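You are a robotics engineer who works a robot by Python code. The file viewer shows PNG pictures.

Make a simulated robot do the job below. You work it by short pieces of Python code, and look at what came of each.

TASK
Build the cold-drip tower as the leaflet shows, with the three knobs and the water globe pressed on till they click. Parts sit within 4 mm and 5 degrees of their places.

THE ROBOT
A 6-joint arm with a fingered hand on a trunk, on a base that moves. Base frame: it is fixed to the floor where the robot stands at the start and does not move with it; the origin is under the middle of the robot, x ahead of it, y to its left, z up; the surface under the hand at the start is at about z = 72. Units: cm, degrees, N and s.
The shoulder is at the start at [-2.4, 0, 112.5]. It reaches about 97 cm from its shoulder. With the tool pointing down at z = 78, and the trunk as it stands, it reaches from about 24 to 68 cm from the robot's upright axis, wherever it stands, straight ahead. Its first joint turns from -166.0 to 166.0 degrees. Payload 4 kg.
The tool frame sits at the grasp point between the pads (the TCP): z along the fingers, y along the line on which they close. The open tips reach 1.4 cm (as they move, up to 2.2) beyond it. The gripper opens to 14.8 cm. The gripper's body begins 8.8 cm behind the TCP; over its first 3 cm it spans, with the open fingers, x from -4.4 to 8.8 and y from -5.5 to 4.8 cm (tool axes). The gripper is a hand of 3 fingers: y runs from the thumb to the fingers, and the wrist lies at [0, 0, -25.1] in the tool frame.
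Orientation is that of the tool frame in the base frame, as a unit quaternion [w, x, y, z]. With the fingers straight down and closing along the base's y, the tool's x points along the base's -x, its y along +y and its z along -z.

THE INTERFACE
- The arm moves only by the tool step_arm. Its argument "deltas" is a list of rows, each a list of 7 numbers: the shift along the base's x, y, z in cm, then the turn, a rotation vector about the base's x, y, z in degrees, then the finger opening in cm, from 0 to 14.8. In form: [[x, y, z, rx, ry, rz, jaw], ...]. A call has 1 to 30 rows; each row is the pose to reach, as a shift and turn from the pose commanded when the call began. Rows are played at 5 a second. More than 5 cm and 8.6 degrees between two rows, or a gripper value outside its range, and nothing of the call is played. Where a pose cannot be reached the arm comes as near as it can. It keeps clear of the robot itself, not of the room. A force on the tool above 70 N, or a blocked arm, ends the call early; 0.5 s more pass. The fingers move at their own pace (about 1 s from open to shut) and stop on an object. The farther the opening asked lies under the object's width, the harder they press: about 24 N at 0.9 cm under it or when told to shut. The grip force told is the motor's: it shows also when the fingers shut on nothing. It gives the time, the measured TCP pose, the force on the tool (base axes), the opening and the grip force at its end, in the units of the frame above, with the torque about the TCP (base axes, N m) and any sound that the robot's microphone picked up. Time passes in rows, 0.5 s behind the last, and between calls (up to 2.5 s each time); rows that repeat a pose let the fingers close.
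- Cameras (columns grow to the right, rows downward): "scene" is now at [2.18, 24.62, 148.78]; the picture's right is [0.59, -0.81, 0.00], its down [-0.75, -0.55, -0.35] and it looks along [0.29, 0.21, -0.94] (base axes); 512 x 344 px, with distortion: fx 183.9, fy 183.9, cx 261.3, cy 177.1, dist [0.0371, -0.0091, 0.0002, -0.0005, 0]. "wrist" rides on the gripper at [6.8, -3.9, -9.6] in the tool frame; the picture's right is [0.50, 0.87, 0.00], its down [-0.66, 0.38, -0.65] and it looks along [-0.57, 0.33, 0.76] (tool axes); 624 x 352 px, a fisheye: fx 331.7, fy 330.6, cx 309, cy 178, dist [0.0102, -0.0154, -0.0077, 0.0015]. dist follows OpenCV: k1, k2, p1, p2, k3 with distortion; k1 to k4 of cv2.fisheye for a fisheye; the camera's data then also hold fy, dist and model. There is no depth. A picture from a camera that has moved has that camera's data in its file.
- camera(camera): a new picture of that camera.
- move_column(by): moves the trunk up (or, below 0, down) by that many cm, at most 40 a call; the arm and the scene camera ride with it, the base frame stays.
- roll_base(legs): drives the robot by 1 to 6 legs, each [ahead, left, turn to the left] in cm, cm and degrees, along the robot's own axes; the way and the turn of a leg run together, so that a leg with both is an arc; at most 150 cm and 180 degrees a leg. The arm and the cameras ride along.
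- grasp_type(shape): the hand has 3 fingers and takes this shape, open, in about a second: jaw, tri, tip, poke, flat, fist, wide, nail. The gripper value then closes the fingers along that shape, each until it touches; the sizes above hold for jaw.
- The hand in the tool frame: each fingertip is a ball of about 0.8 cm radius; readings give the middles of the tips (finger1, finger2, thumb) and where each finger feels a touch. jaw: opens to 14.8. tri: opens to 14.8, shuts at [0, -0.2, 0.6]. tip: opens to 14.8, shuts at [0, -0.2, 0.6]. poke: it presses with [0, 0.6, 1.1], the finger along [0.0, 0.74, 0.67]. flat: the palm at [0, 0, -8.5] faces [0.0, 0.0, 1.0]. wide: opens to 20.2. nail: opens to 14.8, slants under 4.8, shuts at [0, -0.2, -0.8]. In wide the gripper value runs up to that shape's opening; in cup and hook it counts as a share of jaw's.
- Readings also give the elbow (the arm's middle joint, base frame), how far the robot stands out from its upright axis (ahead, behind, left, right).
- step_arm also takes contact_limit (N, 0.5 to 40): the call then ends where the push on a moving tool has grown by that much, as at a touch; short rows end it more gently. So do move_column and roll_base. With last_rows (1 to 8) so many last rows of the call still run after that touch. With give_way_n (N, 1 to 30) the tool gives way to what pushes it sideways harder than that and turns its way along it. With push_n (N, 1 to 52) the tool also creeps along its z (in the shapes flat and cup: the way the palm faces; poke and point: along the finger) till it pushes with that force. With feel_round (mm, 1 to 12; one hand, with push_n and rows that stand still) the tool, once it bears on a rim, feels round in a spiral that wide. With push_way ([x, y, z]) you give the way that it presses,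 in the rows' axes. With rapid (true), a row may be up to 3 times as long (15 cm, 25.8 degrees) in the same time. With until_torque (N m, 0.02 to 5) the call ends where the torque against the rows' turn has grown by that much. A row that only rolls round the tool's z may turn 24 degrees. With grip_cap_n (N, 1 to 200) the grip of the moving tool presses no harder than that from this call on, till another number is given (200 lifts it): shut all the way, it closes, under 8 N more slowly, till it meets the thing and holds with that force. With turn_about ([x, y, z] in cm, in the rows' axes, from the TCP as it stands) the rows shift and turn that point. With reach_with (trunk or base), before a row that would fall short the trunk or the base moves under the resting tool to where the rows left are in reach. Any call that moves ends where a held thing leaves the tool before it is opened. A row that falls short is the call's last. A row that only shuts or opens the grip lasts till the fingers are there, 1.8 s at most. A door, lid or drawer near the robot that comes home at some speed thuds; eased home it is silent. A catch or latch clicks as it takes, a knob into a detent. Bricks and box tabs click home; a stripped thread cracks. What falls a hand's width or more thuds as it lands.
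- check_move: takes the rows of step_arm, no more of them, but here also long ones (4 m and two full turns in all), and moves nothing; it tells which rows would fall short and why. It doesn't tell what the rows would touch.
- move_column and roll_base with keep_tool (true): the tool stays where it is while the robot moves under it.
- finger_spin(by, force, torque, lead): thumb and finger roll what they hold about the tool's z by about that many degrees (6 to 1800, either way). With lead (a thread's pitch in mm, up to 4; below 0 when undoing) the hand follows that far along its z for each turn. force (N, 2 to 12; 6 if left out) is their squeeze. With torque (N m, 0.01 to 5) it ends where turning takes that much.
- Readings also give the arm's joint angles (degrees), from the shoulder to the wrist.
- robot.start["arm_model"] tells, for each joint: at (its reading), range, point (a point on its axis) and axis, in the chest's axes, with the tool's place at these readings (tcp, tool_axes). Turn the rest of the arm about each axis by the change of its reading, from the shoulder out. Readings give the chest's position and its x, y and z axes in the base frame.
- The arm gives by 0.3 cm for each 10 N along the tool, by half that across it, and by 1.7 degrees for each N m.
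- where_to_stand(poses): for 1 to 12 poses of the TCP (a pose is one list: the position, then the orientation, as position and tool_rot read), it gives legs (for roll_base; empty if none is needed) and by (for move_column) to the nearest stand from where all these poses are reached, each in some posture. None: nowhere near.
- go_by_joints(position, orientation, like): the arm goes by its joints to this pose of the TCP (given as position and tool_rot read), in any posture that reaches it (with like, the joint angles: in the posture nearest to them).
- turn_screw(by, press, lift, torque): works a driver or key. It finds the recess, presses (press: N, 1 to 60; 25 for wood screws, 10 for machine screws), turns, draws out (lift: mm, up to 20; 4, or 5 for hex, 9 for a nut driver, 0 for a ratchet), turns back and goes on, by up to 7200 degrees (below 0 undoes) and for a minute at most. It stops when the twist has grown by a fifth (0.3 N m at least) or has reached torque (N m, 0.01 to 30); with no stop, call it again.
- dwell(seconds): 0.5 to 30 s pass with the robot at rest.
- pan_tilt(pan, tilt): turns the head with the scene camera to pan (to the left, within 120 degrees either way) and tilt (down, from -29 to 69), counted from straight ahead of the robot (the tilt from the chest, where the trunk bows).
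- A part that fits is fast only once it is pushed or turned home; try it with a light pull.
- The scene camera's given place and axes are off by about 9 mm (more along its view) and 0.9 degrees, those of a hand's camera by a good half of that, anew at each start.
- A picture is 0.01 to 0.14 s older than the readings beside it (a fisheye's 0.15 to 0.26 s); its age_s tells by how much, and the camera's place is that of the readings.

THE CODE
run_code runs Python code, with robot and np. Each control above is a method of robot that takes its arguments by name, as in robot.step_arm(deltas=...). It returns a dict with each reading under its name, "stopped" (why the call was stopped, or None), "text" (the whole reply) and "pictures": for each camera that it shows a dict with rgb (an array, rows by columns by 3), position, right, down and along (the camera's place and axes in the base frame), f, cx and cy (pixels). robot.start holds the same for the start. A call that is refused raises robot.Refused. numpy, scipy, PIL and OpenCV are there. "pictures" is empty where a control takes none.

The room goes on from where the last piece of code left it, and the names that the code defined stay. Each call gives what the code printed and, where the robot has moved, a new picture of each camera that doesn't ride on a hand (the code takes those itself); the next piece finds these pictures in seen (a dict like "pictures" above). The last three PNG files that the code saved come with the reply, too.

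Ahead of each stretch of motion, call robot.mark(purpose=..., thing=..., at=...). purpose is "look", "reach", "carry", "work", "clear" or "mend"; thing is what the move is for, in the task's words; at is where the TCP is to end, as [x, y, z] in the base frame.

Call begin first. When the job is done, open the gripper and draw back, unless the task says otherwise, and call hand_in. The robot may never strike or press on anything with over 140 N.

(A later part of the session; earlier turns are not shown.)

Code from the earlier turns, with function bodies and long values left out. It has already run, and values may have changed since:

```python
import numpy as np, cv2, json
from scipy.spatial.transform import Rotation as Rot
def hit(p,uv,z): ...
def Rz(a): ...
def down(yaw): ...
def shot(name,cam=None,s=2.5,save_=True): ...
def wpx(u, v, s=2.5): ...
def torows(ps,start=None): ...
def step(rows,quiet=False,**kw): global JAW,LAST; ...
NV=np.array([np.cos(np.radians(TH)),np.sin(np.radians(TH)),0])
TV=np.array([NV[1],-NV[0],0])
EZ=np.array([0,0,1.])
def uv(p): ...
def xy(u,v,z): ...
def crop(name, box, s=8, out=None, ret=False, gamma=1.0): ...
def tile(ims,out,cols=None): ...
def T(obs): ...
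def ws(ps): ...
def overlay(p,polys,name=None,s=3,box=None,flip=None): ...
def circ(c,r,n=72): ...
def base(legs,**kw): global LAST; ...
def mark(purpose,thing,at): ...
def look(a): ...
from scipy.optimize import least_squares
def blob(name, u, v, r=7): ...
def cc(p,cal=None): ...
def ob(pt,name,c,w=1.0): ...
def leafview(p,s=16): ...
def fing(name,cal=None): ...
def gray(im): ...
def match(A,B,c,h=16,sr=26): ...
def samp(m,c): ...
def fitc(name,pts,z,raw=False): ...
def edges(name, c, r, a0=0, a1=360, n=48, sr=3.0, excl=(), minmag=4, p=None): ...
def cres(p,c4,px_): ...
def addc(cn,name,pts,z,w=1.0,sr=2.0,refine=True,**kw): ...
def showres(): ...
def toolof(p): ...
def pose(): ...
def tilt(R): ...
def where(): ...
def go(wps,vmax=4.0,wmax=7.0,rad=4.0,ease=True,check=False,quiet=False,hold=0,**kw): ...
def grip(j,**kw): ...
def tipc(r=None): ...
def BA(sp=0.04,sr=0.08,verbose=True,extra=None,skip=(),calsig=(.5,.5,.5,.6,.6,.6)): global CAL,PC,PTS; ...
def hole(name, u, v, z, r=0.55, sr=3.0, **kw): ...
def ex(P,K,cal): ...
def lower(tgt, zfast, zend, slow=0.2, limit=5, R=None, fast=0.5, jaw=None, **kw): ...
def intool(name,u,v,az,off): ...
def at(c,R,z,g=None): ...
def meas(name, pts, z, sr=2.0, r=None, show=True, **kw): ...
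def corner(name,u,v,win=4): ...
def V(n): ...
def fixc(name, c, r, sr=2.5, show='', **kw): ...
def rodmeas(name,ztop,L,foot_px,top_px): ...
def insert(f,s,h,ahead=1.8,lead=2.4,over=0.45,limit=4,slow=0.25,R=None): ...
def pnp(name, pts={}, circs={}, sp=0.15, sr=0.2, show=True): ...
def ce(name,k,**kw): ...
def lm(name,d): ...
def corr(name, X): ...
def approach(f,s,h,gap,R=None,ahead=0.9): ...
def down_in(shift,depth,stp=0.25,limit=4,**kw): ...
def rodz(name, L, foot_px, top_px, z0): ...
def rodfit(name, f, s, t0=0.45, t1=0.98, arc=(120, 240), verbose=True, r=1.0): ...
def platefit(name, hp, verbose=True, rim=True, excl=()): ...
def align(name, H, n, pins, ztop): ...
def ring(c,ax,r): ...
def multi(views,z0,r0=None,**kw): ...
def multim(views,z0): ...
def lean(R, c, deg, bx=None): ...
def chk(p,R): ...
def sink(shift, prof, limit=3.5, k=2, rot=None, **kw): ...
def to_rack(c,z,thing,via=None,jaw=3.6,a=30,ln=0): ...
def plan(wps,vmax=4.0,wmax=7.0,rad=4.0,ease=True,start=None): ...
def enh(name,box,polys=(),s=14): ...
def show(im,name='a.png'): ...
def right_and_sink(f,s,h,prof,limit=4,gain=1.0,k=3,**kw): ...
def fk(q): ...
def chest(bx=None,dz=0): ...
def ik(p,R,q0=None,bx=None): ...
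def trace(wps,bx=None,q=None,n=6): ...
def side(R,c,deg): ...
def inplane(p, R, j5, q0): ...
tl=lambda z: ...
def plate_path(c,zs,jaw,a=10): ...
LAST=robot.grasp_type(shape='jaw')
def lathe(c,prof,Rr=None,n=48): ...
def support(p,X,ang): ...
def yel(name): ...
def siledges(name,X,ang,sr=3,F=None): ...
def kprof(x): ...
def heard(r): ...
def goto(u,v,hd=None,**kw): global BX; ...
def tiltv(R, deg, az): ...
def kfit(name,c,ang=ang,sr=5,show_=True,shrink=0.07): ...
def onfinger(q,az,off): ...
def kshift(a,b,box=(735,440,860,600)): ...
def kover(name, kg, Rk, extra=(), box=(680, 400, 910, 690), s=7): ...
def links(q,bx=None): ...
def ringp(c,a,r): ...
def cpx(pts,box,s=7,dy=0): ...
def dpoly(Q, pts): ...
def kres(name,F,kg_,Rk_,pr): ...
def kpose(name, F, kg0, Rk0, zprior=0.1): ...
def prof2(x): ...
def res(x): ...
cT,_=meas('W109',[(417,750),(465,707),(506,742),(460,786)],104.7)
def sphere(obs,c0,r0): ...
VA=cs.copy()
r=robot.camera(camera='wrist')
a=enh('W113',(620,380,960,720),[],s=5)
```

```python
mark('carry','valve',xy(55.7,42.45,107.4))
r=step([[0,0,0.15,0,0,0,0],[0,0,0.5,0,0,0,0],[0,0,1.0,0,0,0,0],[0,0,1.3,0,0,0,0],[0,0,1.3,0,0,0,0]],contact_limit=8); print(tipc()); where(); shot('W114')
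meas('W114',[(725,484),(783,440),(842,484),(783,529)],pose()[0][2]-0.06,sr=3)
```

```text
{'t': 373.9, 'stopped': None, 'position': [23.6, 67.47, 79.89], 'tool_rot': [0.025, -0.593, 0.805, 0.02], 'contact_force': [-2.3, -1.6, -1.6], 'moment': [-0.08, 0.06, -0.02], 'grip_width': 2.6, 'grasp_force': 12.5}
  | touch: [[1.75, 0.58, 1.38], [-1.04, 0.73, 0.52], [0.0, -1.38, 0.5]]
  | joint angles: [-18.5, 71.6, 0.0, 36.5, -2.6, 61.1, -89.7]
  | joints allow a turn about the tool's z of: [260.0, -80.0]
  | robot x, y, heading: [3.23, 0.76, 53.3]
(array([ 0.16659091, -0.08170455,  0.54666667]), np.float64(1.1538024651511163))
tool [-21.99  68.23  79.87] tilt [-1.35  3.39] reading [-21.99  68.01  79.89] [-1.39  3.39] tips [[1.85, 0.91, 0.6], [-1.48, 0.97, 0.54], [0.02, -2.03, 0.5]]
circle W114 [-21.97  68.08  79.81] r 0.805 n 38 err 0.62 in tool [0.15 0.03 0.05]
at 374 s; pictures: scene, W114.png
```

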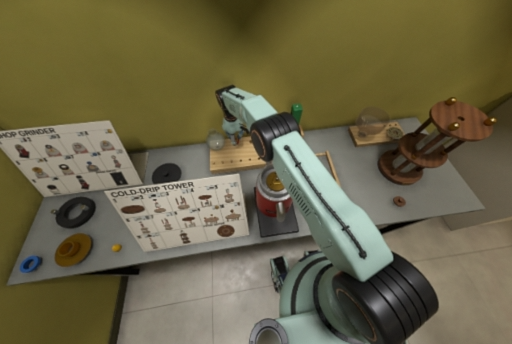

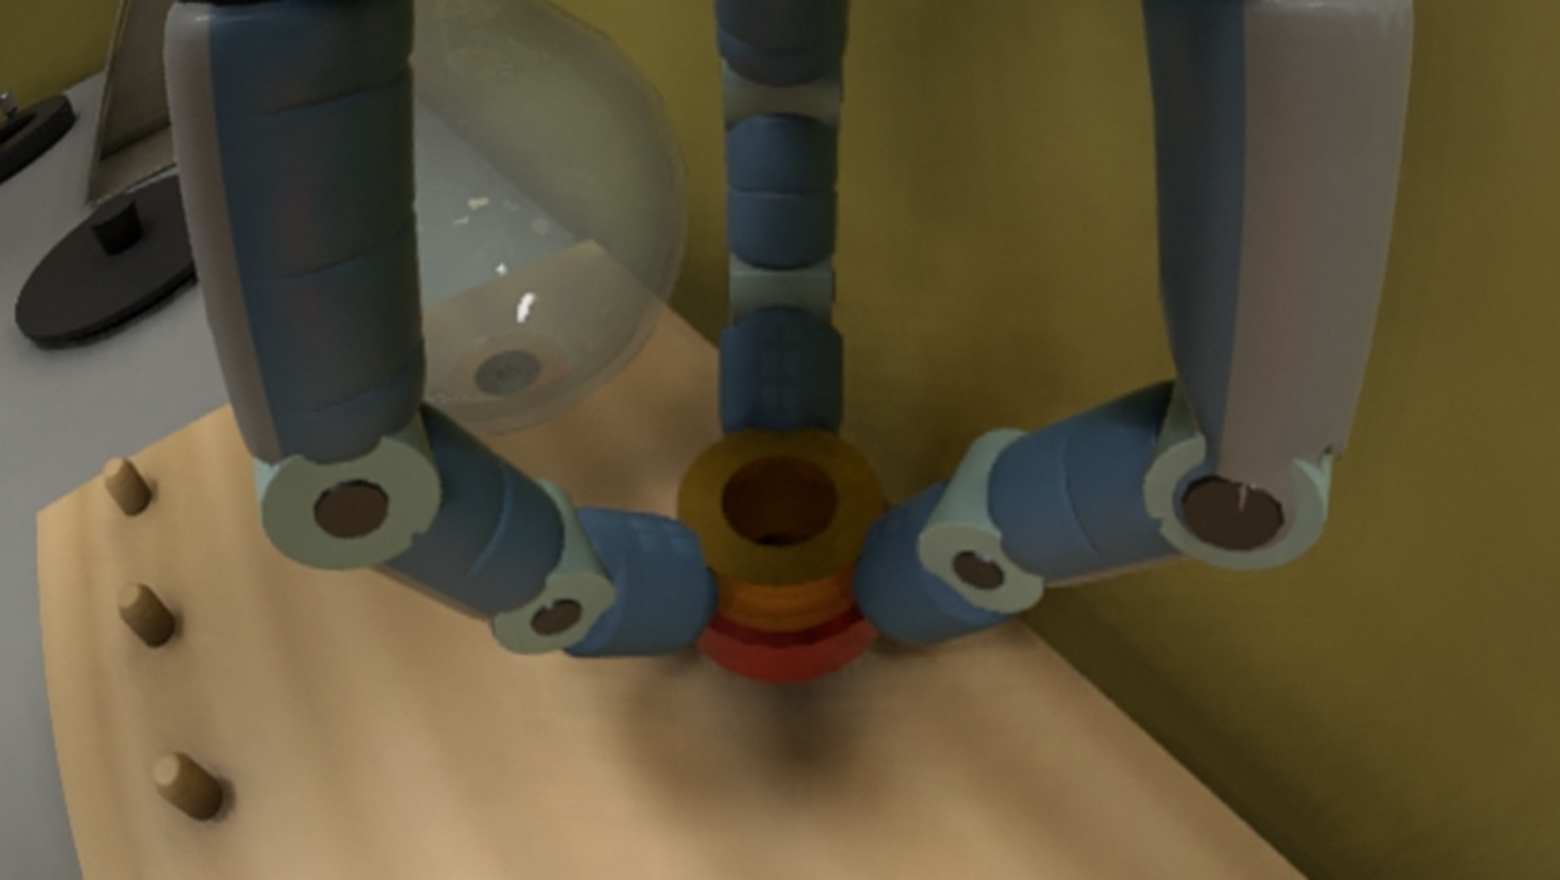

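```python
def tcam(p,Rr,c):
    q=dict(p); q['position']=c+Rr.inv().apply(p['position']-c)
    for k in('right','down','along'): q[k]=Rr.inv().apply(p[k])
    return q
def ringsfit(name,c,rings,tilt0=(0,0),free=('z','t'),fitprof=False,its=4,sr0=4,verbose=True):
    # rings: [(dz,r,a0,a1)], c: top centre
    p=cc(name); x=np.r_[c,tilt0]; prof=np.array([[r_[0],r_[1]] for r_ in rings],float)
    for it in range(its):
        Rr=Rot.from_rotvec([x[3],x[4],0]); q=tcam(p,Rr,x[:3])
        E=[edges(name,x[:3]+[0,0,pr[0]],pr[1],p=q,a0=r_[2],a1=r_[3],n=36,sr=sr0 if it<2 else 1.5,minmag=1.0) for r_,pr in zip(rings,prof)]
        def res(y):
            q=tcam(p,Rot.from_rotvec([y[3],y[4],0]),y[:3]); pf=y[5:].reshape(-1,2) if fitprof else prof
            o=[cres(q,np.r_[y[:3]+[0,0,pr[0]],pr[1]],e) for pr,e in zip(pf,E) if len(e)]
            if 'z' not in free: o.append([(y[2]-c[2])*1e3])
            if 't' not in free: o.append((y[3:5]-tilt0)*1e4)
            if fitprof: o.append(pf[:2,0]*1e3)
            return np.concatenate(o)
        s=least_squares(res,np.r_[x,prof.ravel()] if fitprof else x,loss='soft_l1',f_scale=0.3); x=s.x[:5]
        if fitprof: prof=s.x[5:].reshape(-1,2)
    n=Rot.from_rotvec([x[3],x[4],0]).apply([0,0,1]); P,R=toolof(name)
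    if verbose: print(name,uv(x[:3]),'axis lean',np.round(np.degrees([n@TV,n@NV]),1),'in tool',np.round(R.inv().apply(x[:3]-P),2),'err',round(np.abs(s.fun).mean(),2),[len(e) for e in E],np.round(prof,2).tolist() if fitprof else '')
    return x[:3],n,prof
VR=[(0,0.855,-180,180),(0,1.52,-180,180),(-1.27,1.52,130,230),(-1.27,1.83,130,230),(-2.45,1.83,130,230)]
c_,n_,pf=ringsfit('W110',VA,VR,free=(),fitprof=True,sr0=2)
c_,n_,pf2=ringsfit('W113',xy(-22.09,68.39,78.6),VR,free=(),fitprof=True,sr0=2)
show(np.vstack([enh('W113',(650,390,920,700),[(circ(c_+[0,0,z],r),(255,0,0)) for z,r in pf2],s=6),enh('W114',(650,390,920,700),[],s=6)]))
```

```text
W110 [-21.82  68.32  78.63] axis lean [-0. -0.] in tool [-0.64 -0.14  6.45] err 0.18 [36, 34, 36, 36, 36] [[0.0, 0.85], [-0.0, 1.52], [-1.14, 1.54], [-1.38, 1.75], [-2.44, 1.8]]
W113 [-22.09  68.39  78.6 ] axis lean [-0. -0.] in tool [-0.08  0.12  0.06] err 0.18 [36, 36, 36, 36, 36] [[-0.0, 0.86], [0.0, 1.53], [-1.29, 1.49], [-1.24, 1.8], [-2.48, 1.8]]
at 374 s; pictures: a.png
```

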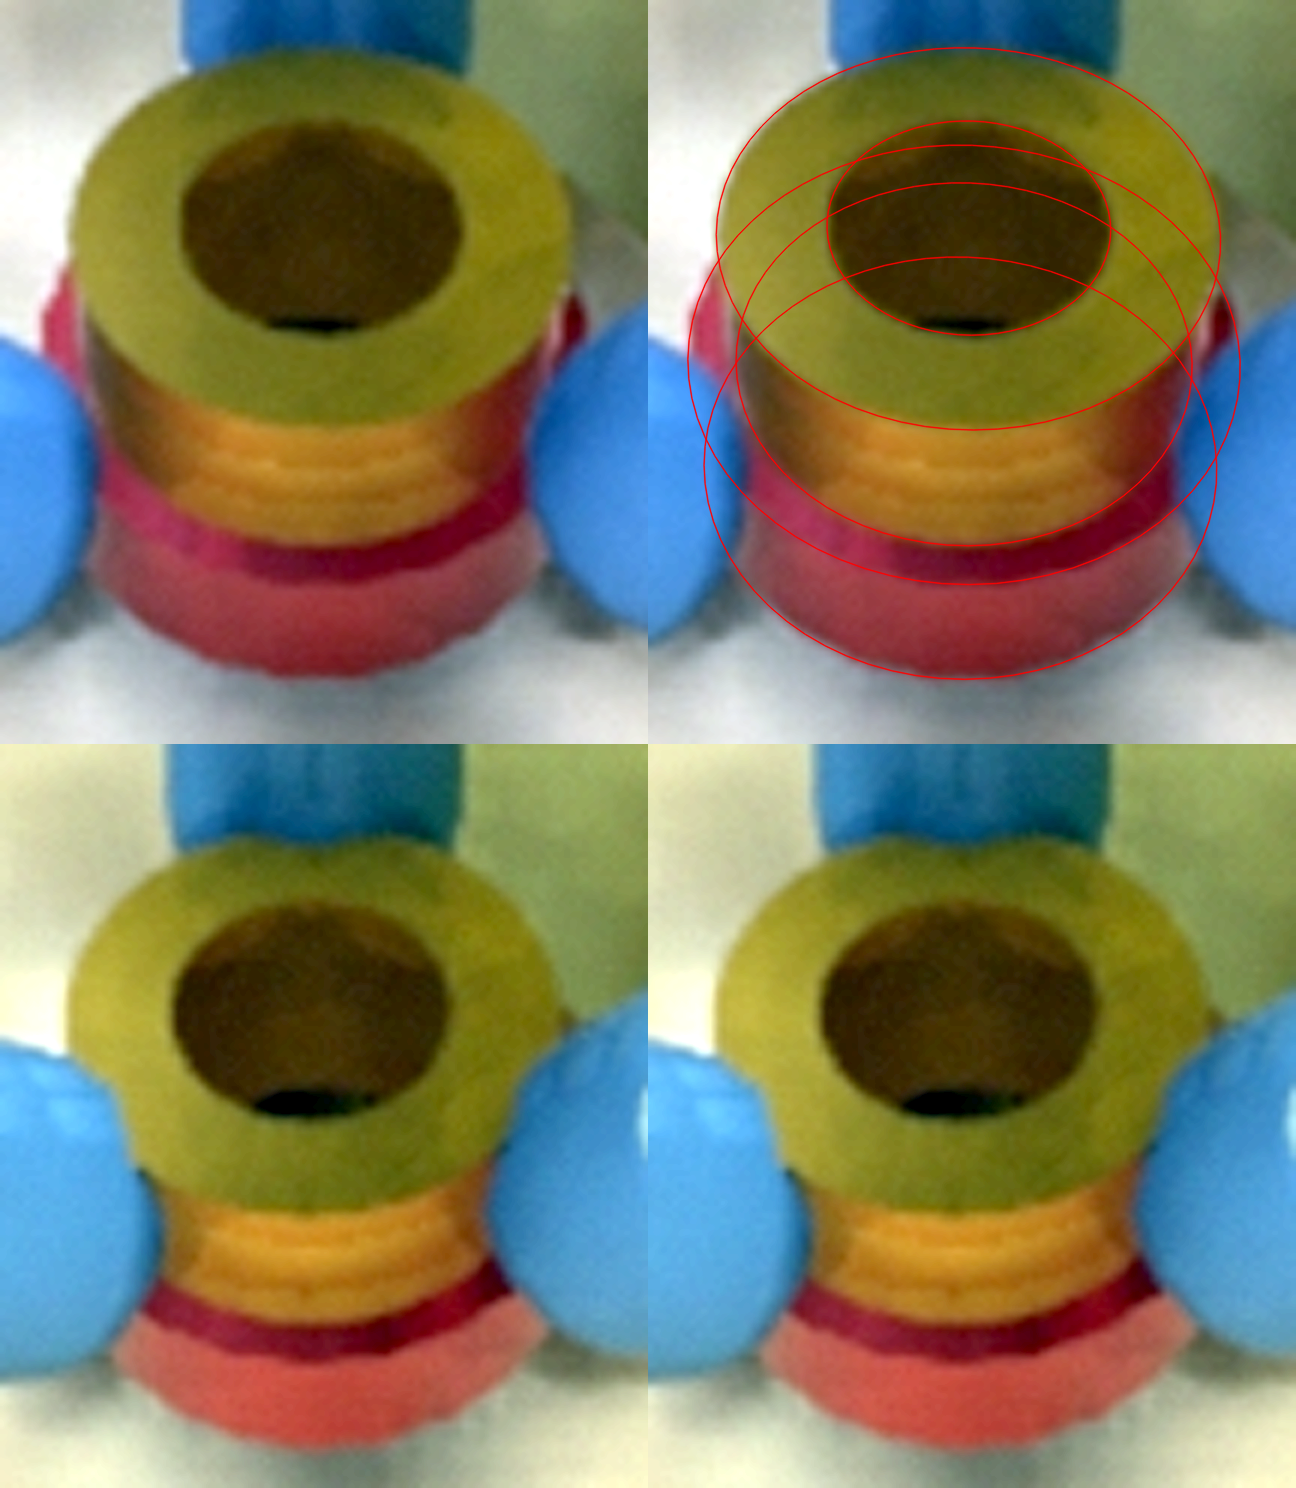

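```python
VR=[(0,0.857,-180,180),(0,1.525,-180,180),(-1.25,1.51,145,215),(-1.25,1.8,145,215),(-2.47,1.8,140,220)]
ringsfit('W113',xy(-22.09,68.39,78.6),VR,sr0=2)
P,R=toolof('W114'); c0=hit(cc('W114'),wpx(779,501),P[2]-0.3)
shot('W115',save_=False)
for n in ('W114','W115'): c_,n_,_=ringsfit(n,c0,VR,sr0=2.5)
up=Rot.from_rotvec(np.cross(EZ,n_))
show(enh('W115',(650,390,920,700),[(c_+up.apply(circ([0,0,z],r)),(255,0,0)) for z,r,_,_ in VR],s=6))
```

```text
W113 [-22.08  68.38  78.61] axis lean [-0.  -0.1] in tool [-0.07  0.11  0.04] err 0.21 [36, 36, 36, 36, 36] 
W114 [-22.1   68.17  79.53] axis lean [-0.6 -2.7] in tool [0.04 0.12 0.33] err 0.27 [36, 36, 36, 36, 36] 
W115 [-22.1   68.17  79.53] axis lean [-0.7 -2.7] in tool [0.04 0.12 0.33] err 0.26 [36, 36, 36, 36, 36]
at 374 s; pictures: a.png
```

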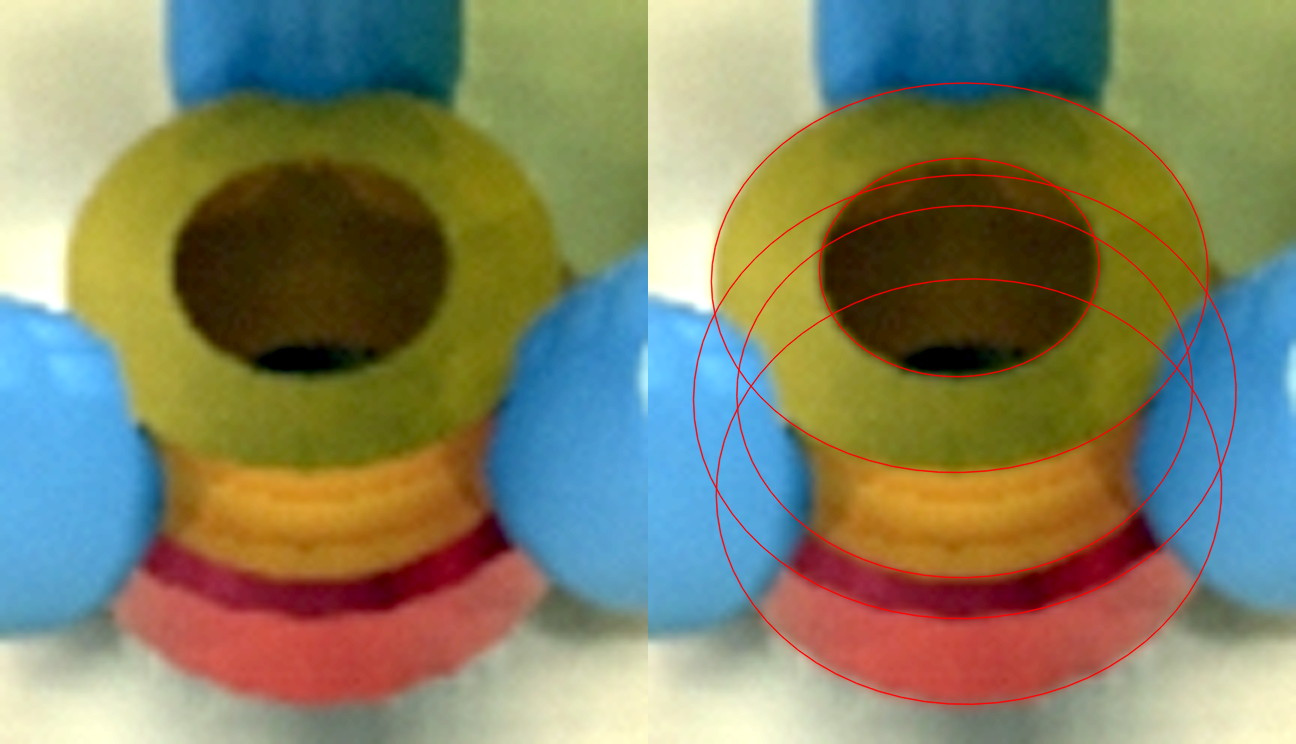

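```python
P,R=toolof('W115'); nv_t=R.inv().apply(n_); cv_t=R.inv().apply(c_-P)
def upright(R,n_t,gain=1.0):
    n=R.apply(n_t); a=np.cross(n,EZ); s_=np.linalg.norm(a); return Rot.from_rotvec(a/s_*np.arcsin(s_)*gain)*R
RT=upright(Rz(-73)*R,nv_t); print(tilt(RT))
for z in (114.5,113,111,107.7):
    for ln in (0,1.5,3): chk(np.r_[cT[:2],z],lean(RT,cT,ln))
```

```text
[0.12 2.13]
[ 55.73  42.5  114.5 ] [0.12 2.13] would fall short: row 1 (row 1: the arm is stretched; short by 0.5 cm and 0.0 degrees; no clear posture reaches the last pose from here; it does with 
[ 55.73  42.5  114.5 ] [1.32 3.02] every row is in reach
[ 55.73  42.5  114.5 ] [2.52 3.92] every row is in reach
[ 55.73  42.5  113.  ] [0.12 2.13] every row is in reach
[ 55.73  42.5  113.  ] [1.32 3.02] every row is in reach
[ 55.73  42.5  113.  ] [2.52 3.92] every row is in reach
[ 55.73  42.5  111.  ] [0.12 2.13] every row is in reach
[ 55.73  42.5  111.  ] [1.32 3.02] every row is in reach
[ 55.73  42.5  111.  ] [2.52 3.92] every row is in reach
[ 55.73  42.5  107.7 ] [0.12 2.13] every row is in reach
[ 55.73  42.5  107.7 ] [1.32 3.02] every row is in reach
[ 55.73  42.5  107.7 ] [2.52 3.92] every row is in reach
at 374 s; pictures: scene
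```

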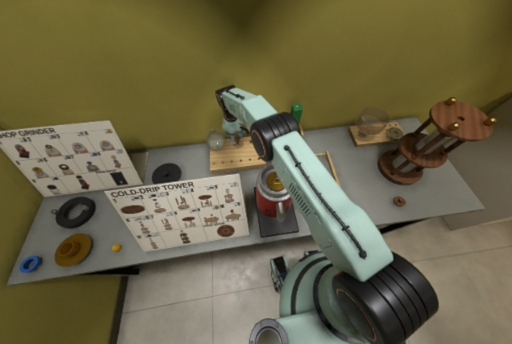

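```python
d=-0.15*NV
r=step([[*(d*min(1,(i+1)/2)+[0,0,z]),0,0,0,0] for i,z in enumerate((0.4,0.9,1.4,1.9,2.4,2.9,3.4,3.9,3.9))],contact_limit=6); where(); shot('W116')
P,R=toolof('W116'); c_,n_,_=ringsfit('W116',P+R.apply(cv_t),VR,tilt0=np.cross(EZ,R.apply(nv_t))[:2],sr0=3); shot('S35',save_=False); show(crop('S35',(620,330,800,480),20))
```

```text
{'t': 375.9, 'stopped': None, 'position': [23.5, 67.38, 83.66], 'tool_rot': [0.026, -0.593, 0.805, 0.02], 'contact_force': [-1.0, 0.4, -1.2], 'moment': [0.02, 0.02, 0.0], 'grip_width': 2.62, 'grasp_force': 16.1}
  | touch: [[1.82, 0.47, 1.46], [-1.17, 0.7, 0.6], [0.07, -1.54, 0.55]]
  | joint angles: [-18.7, 66.5, 0.0, 40.5, -2.7, 62.1, -89.5]
  | joints allow a turn about the tool's z of: [260.0, -80.0]
  | robot x, y, heading: [3.23, 0.76, 53.3]
tool [-21.99  68.07  83.92] tilt [-1.28  3.51] reading [-22.02  67.88  83.66] [-1.35  3.5 ] tips [[1.77, 1.0, 0.54], [-1.62, 0.87, 0.49], [-0.05, -1.89, 0.48]]
W116 [-22.09  68.02  83.61] axis lean [-1.7 -6. ] in tool [0.03 0.12 0.31] err 0.28 [36, 34, 36, 36, 34]
at 376 s; pictures: scene, W116.png, a.png
```

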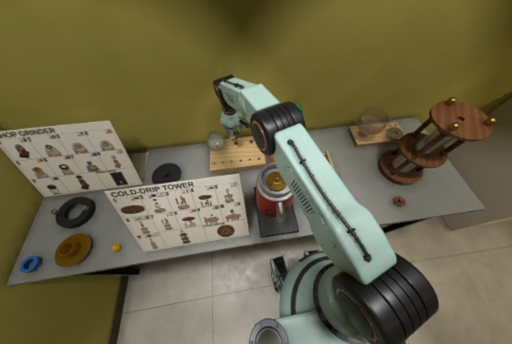

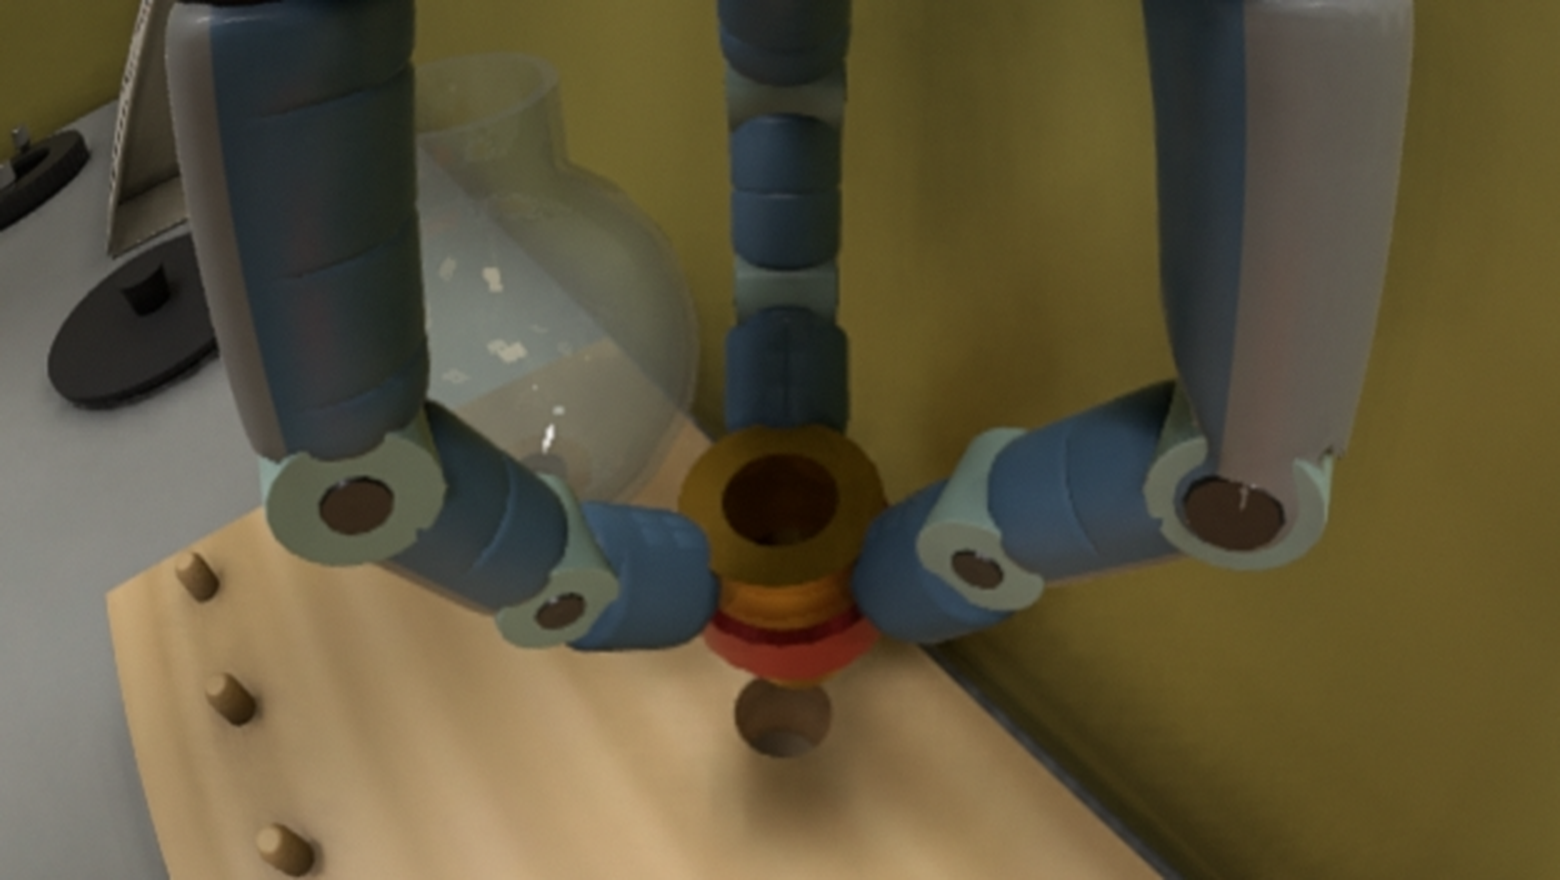

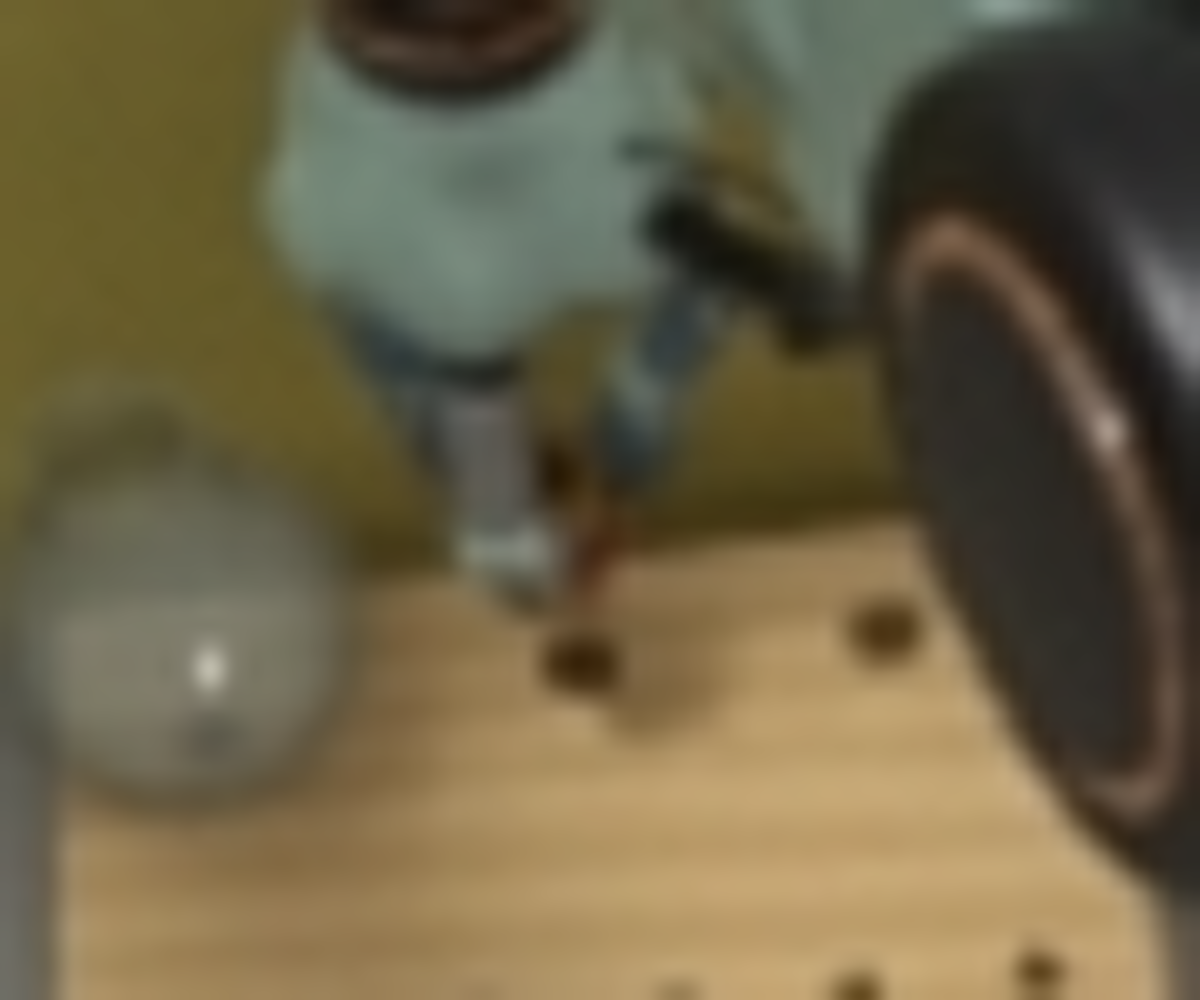

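```python
P,R=toolof('W116'); nv_t=R.inv().apply(n_); cv_t=R.inv().apply(c_-P); up=Rot.from_rotvec(np.cross(EZ,n_))
show(enh('W116',(680,560,900,780),[(c_+up.apply(circ([0,0,z],r)),col) for z,r,col in [(-2.47,1.8,(255,0,0)),(-4.5,1.0,(0,255,0)),(-5.0,1.0,(0,255,255)),(-5.5,1.0,(255,255,0))]],s=8))
print(meas('W116',[(735,715),(783,673),(832,715),(783,757)],75.95,a0=60,a1=300))
RT=upright(Rz(-75)*R,nv_t); print(tilt(RT))
for z in (114.5,113.5,107.7):
    for ln in (0,1.5): chk(np.r_[cT[:2],z],lean(RT,cT,ln))
```

```text
circle W116 [-22.03  68.24  75.95] r 1.085 n 48 err 0.09 in tool [ 0.34 -0.02  7.97]
(array([23.71135793, 67.67730289, 75.95      ]), np.float64(1.0846071185304778))
[-3.2   2.26]
[ 55.73  42.5  114.5 ] [-3.2   2.26] would fall short: row 1 (row 1: the arm is stretched; short by 2.1 cm and 2.0 degrees; no clear posture reaches the last pose from here; it does with 
[ 55.73  42.5  114.5 ] [-2.    3.15] would fall short: row 1 (row 1: the arm is stretched; short by 1.1 cm and 1.0 degrees; no clear posture reaches the last pose from here; it does with 
[ 55.73  42.5  113.5 ] [-3.2   2.26] would fall short: row 1 (row 1: the arm is stretched; short by 1.4 cm and 1.0 degrees; no clear posture reaches the last pose from here; it does with 
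[ 55.73  42.5  113.5 ] [-2.    3.15] would fall short: row 1 (row 1: the arm is stretched; short by 0.5 cm and 0.0 degrees; no clear posture reaches the last pose from here; it does with 
[ 55.73  42.5  107.7 ] [-3.2   2.26] every row is in reach
[ 55.73  42.5  107.7 ] [-2.    3.15] every row is in reach
at 376 s; pictures: scene, a.png
```

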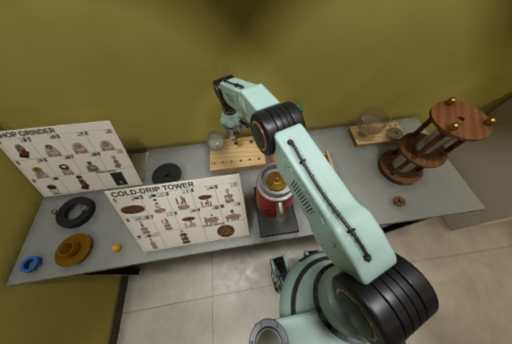

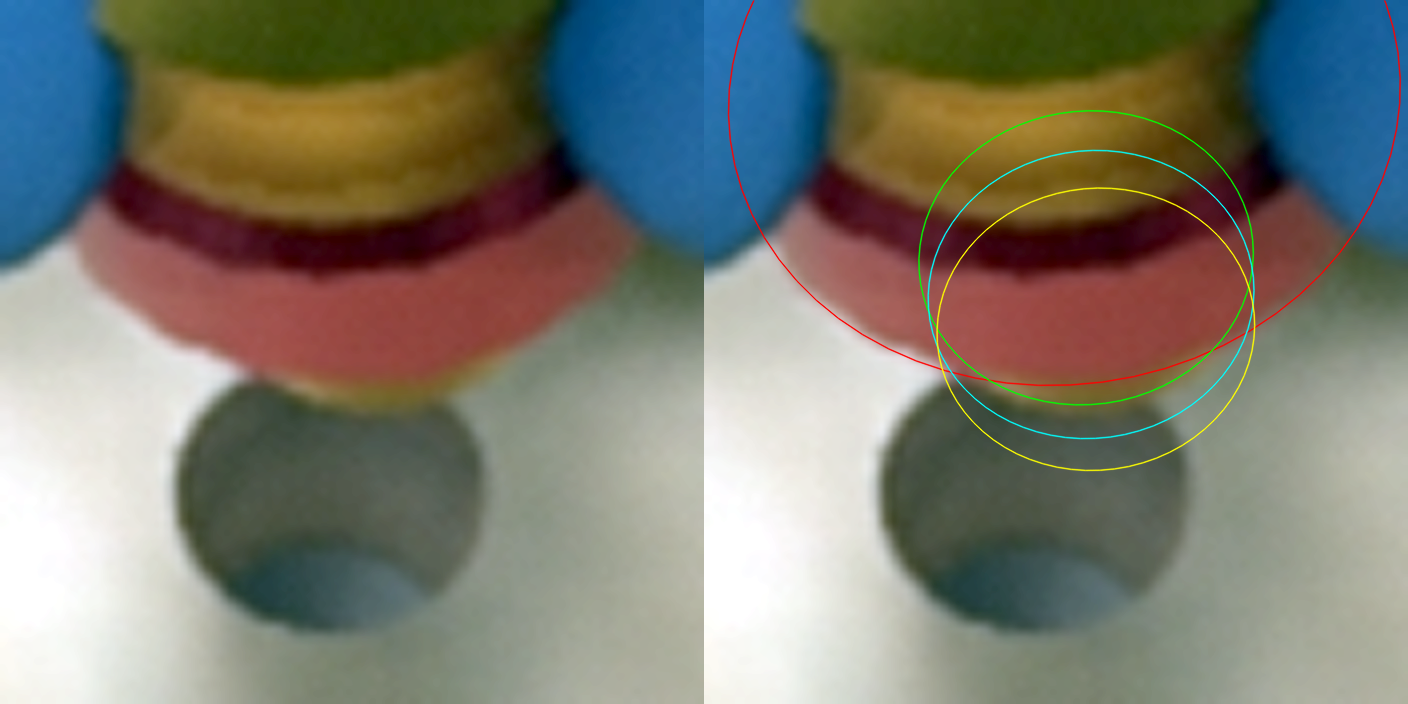

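```python
RT=upright(Rz(-115)*R,nv_t); print(tilt(RT))
hov=np.r_[cT[:2],112.3]-RT.apply(cv_t); print(uv(hov))
wp=[(xy(-21,66.3,90),R,0),(xy(-6,58,102),Rz(-25)*R,0),(xy(32,51,114),upright(Rz(-90)*R,nv_t),0),(hov+[0,0,0.7]-4*TV+1.5*NV,RT,0),(hov,RT,0)]
c=go(wp,vmax=4.2,rad=4,check=True)
if c['text'].startswith('every'):
    go(wp,vmax=4.2,rad=4,hold=2,quiet=True); where(); shot('W117'); print(LAST['grasp_force'],LAST['touch'])
    P,R=toolof('W117'); c_,n_,_=ringsfit('W117',P+R.apply(cv_t),VR,tilt0=np.cross(EZ,R.apply(nv_t))[:2],sr0=3)
```

```text
[-1.    3.78]
[ 55.75  42.36 112.6 ]
every row is in reach
fingertips at the last pose, as now bent (base frame): [[69.5, 1.9, 111.9], [71.8, -0.4, 111.9], [68.8, -1.4, 111.8]]
tool [ 55.82  42.37 112.41] tilt [-1.01  3.71] reading [ 55.79  42.45 112.34] [-0.83  3.69] tips [[1.7, 1.0, 0.55], [-1.62, 0.87, 0.49], [-0.05, -1.89, 0.48]]
16.1 [[1.7, 0.47, 1.26], [-1.27, 0.68, 0.62], [-0.06, -1.5, 0.48]]
W117 [ 55.82  42.55 112.06] axis lean [-1.3  2.2] in tool [0.   0.15 0.35] err 0.27 [36, 34, 36, 36, 36]
at 382 s; pictures: scene, W117.png
```

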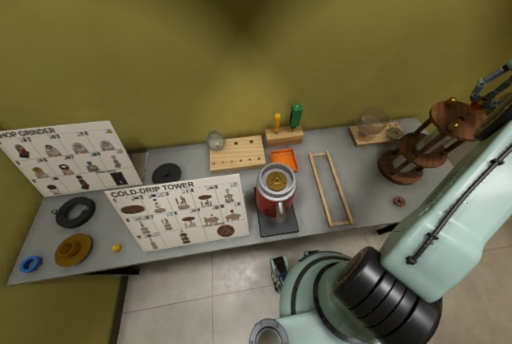

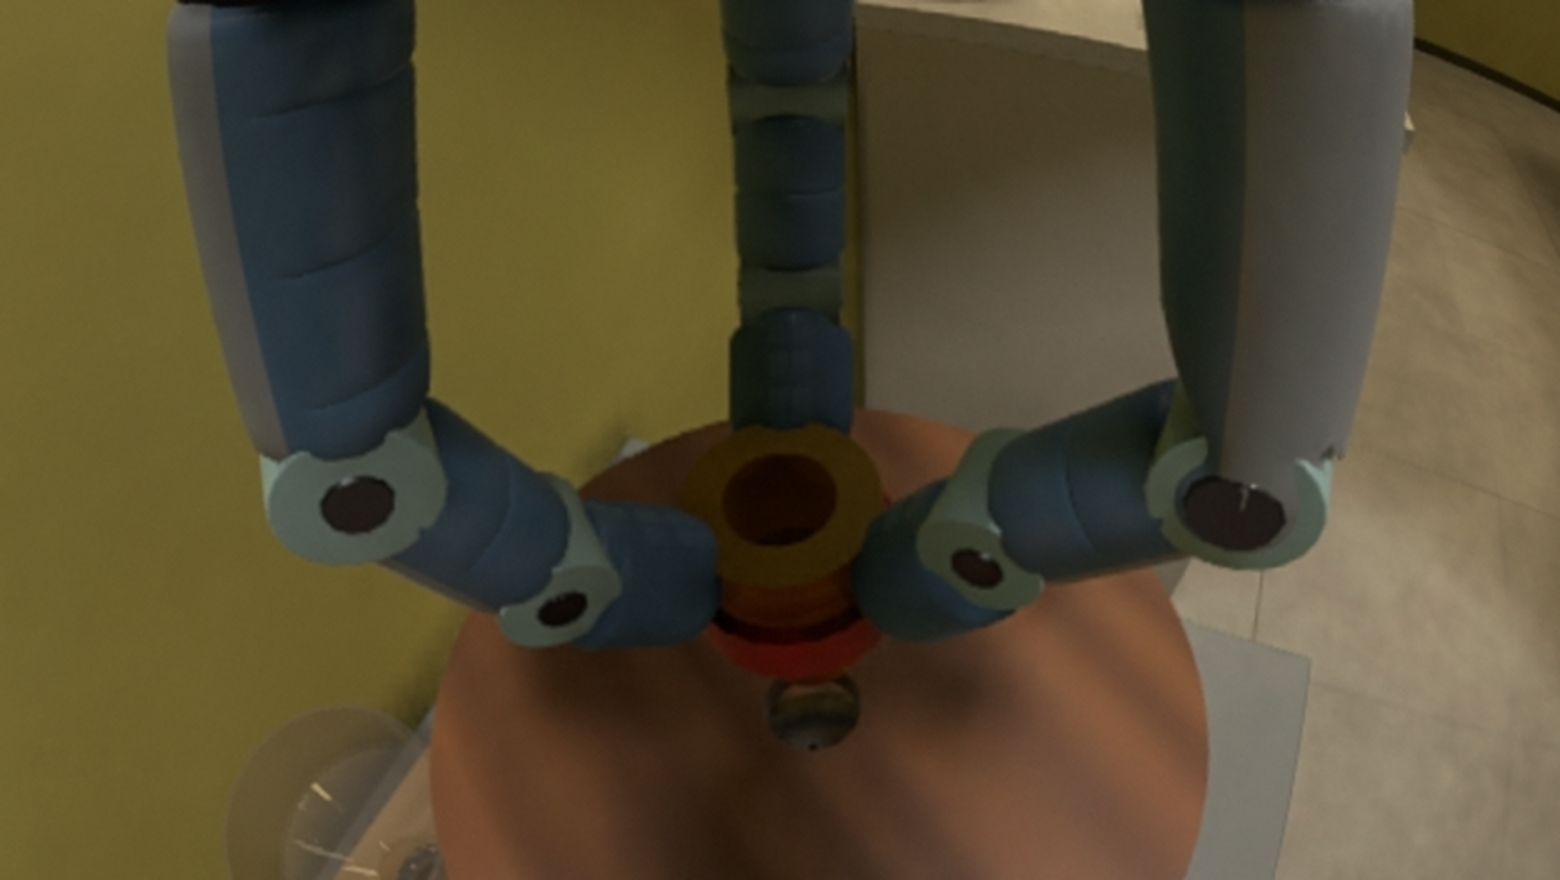

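```python
shot('W118',save_=False); P,R=toolof('W118'); c_,n_,_=ringsfit('W118',c_,VR,tilt0=np.cross(EZ,n_)[:2],sr0=2)
h=fixc('W118',cT,1.065,a0=60,a1=300,show='hole'); hz,_=meas('W118',[(431,760),(1208,760),(480,615),(1170,590),(900,415),(650,450)],104.7,r=8.974,excl=[(480,0,1100,660),(0,0,480,600),(1100,0,1400,600)])
up=Rot.from_rotvec(np.cross(EZ,n_)); print('stem end',uv(c_-4.6*n_))
show(enh('W118',(680,560,920,790),[(c_+up.apply(circ([0,0,z],r)),col) for z,r,col in [(-2.47,1.8,(255,0,0)),(-4.6,1.0,(0,255,0))]]+[(circ(h,1.065),(255,255,0))],s=8))
```

```text
W118 [ 55.81  42.54 112.07] axis lean [-1.4  2.1] in tool [0.01 0.15 0.35] err 0.24 [36, 32, 36, 36, 34] 
hole W118 [ 55.69  42.33 104.7 ] n 47 err 0.35 in tool [-0.05 -0.54  7.69]
circle W118 [ 55.69  42.34 104.74] r 8.974 n 10 err 0.1 in tool [-0.05 -0.53  7.65]
stem end [ 55.93  42.38 107.48]
at 382 s; pictures: a.png
```

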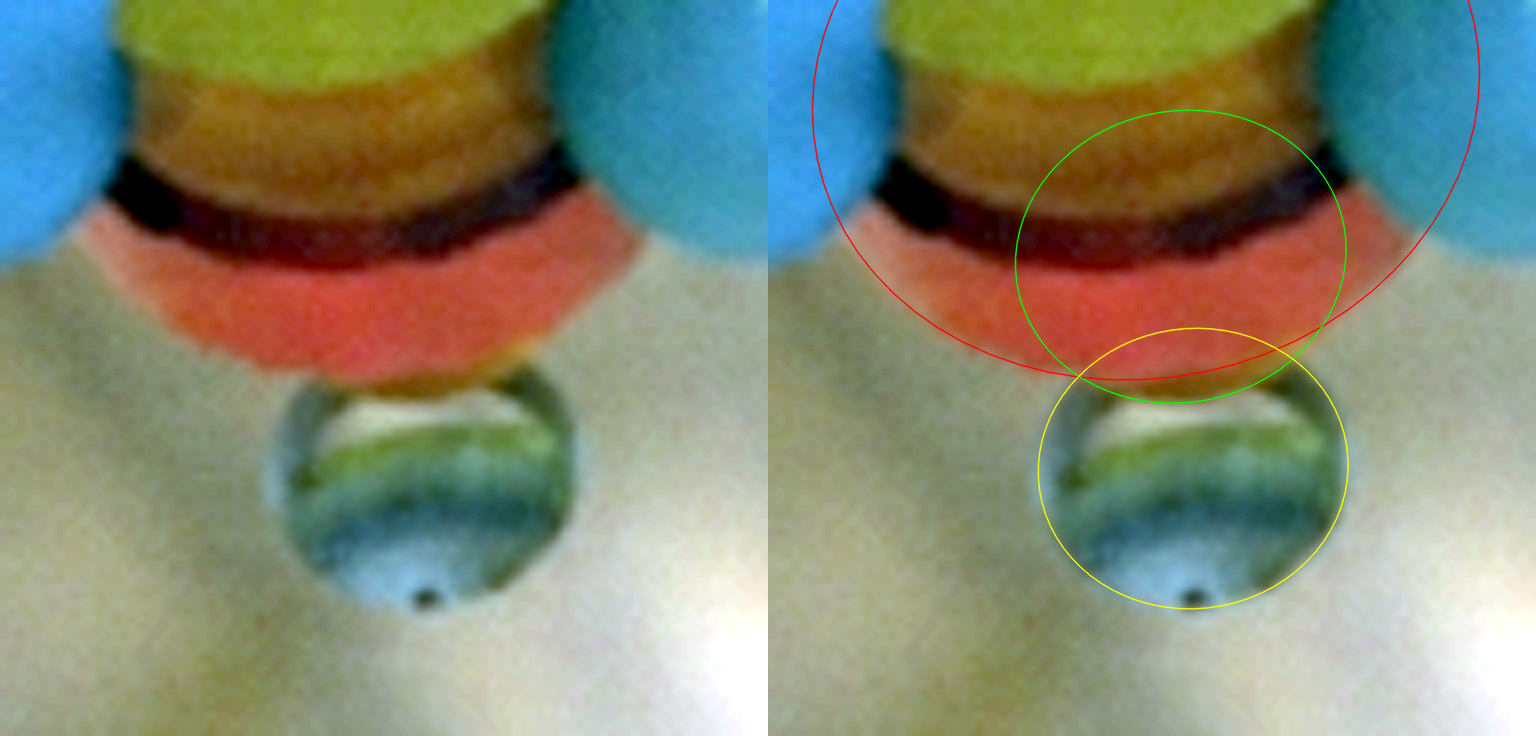

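```python
f=c_-4.6*n_
r=right_and_sink(f,c_,h,[(2.2,0.37),(5.1,0.2)],limit=4,gain=1.0,k=4); print(heard(r),r.get('touch')); shot('W119')
P,R=toolof('W119'); c_,n_,_=ringsfit('W119',P+R.apply([0.01,0.15,0.35]),VR,sr0=3)
```

```text
shift [-0.12 -0.23 -0.  ] rot [ 2.52 -0.13  0.  ] expect sink 2.78
tool [ 55.68  42.16 107.58] tilt [-2.16  5.71] reading [ 55.67  42.18 107.54] [-2.22  5.67] tips [[1.75, 0.87, 0.46], [-1.62, 0.87, 0.49], [-0.05, -1.89, 0.48]]
sank 4.83 stopped in row 21: t of 21 [0.0, 0.2, 1.0] 2.62 16.6 []
[] [[1.71, 0.67, 1.33], [-1.19, 0.54, 0.62], [-0.06, -1.4, 0.64]]
W119 [ 55.65  42.33 107.25] axis lean [-1.2  0.4] in tool [0.03 0.14 0.34] err 0.26 [36, 31, 36, 36, 36]
at 386 s; pictures: scene, W119.png
```

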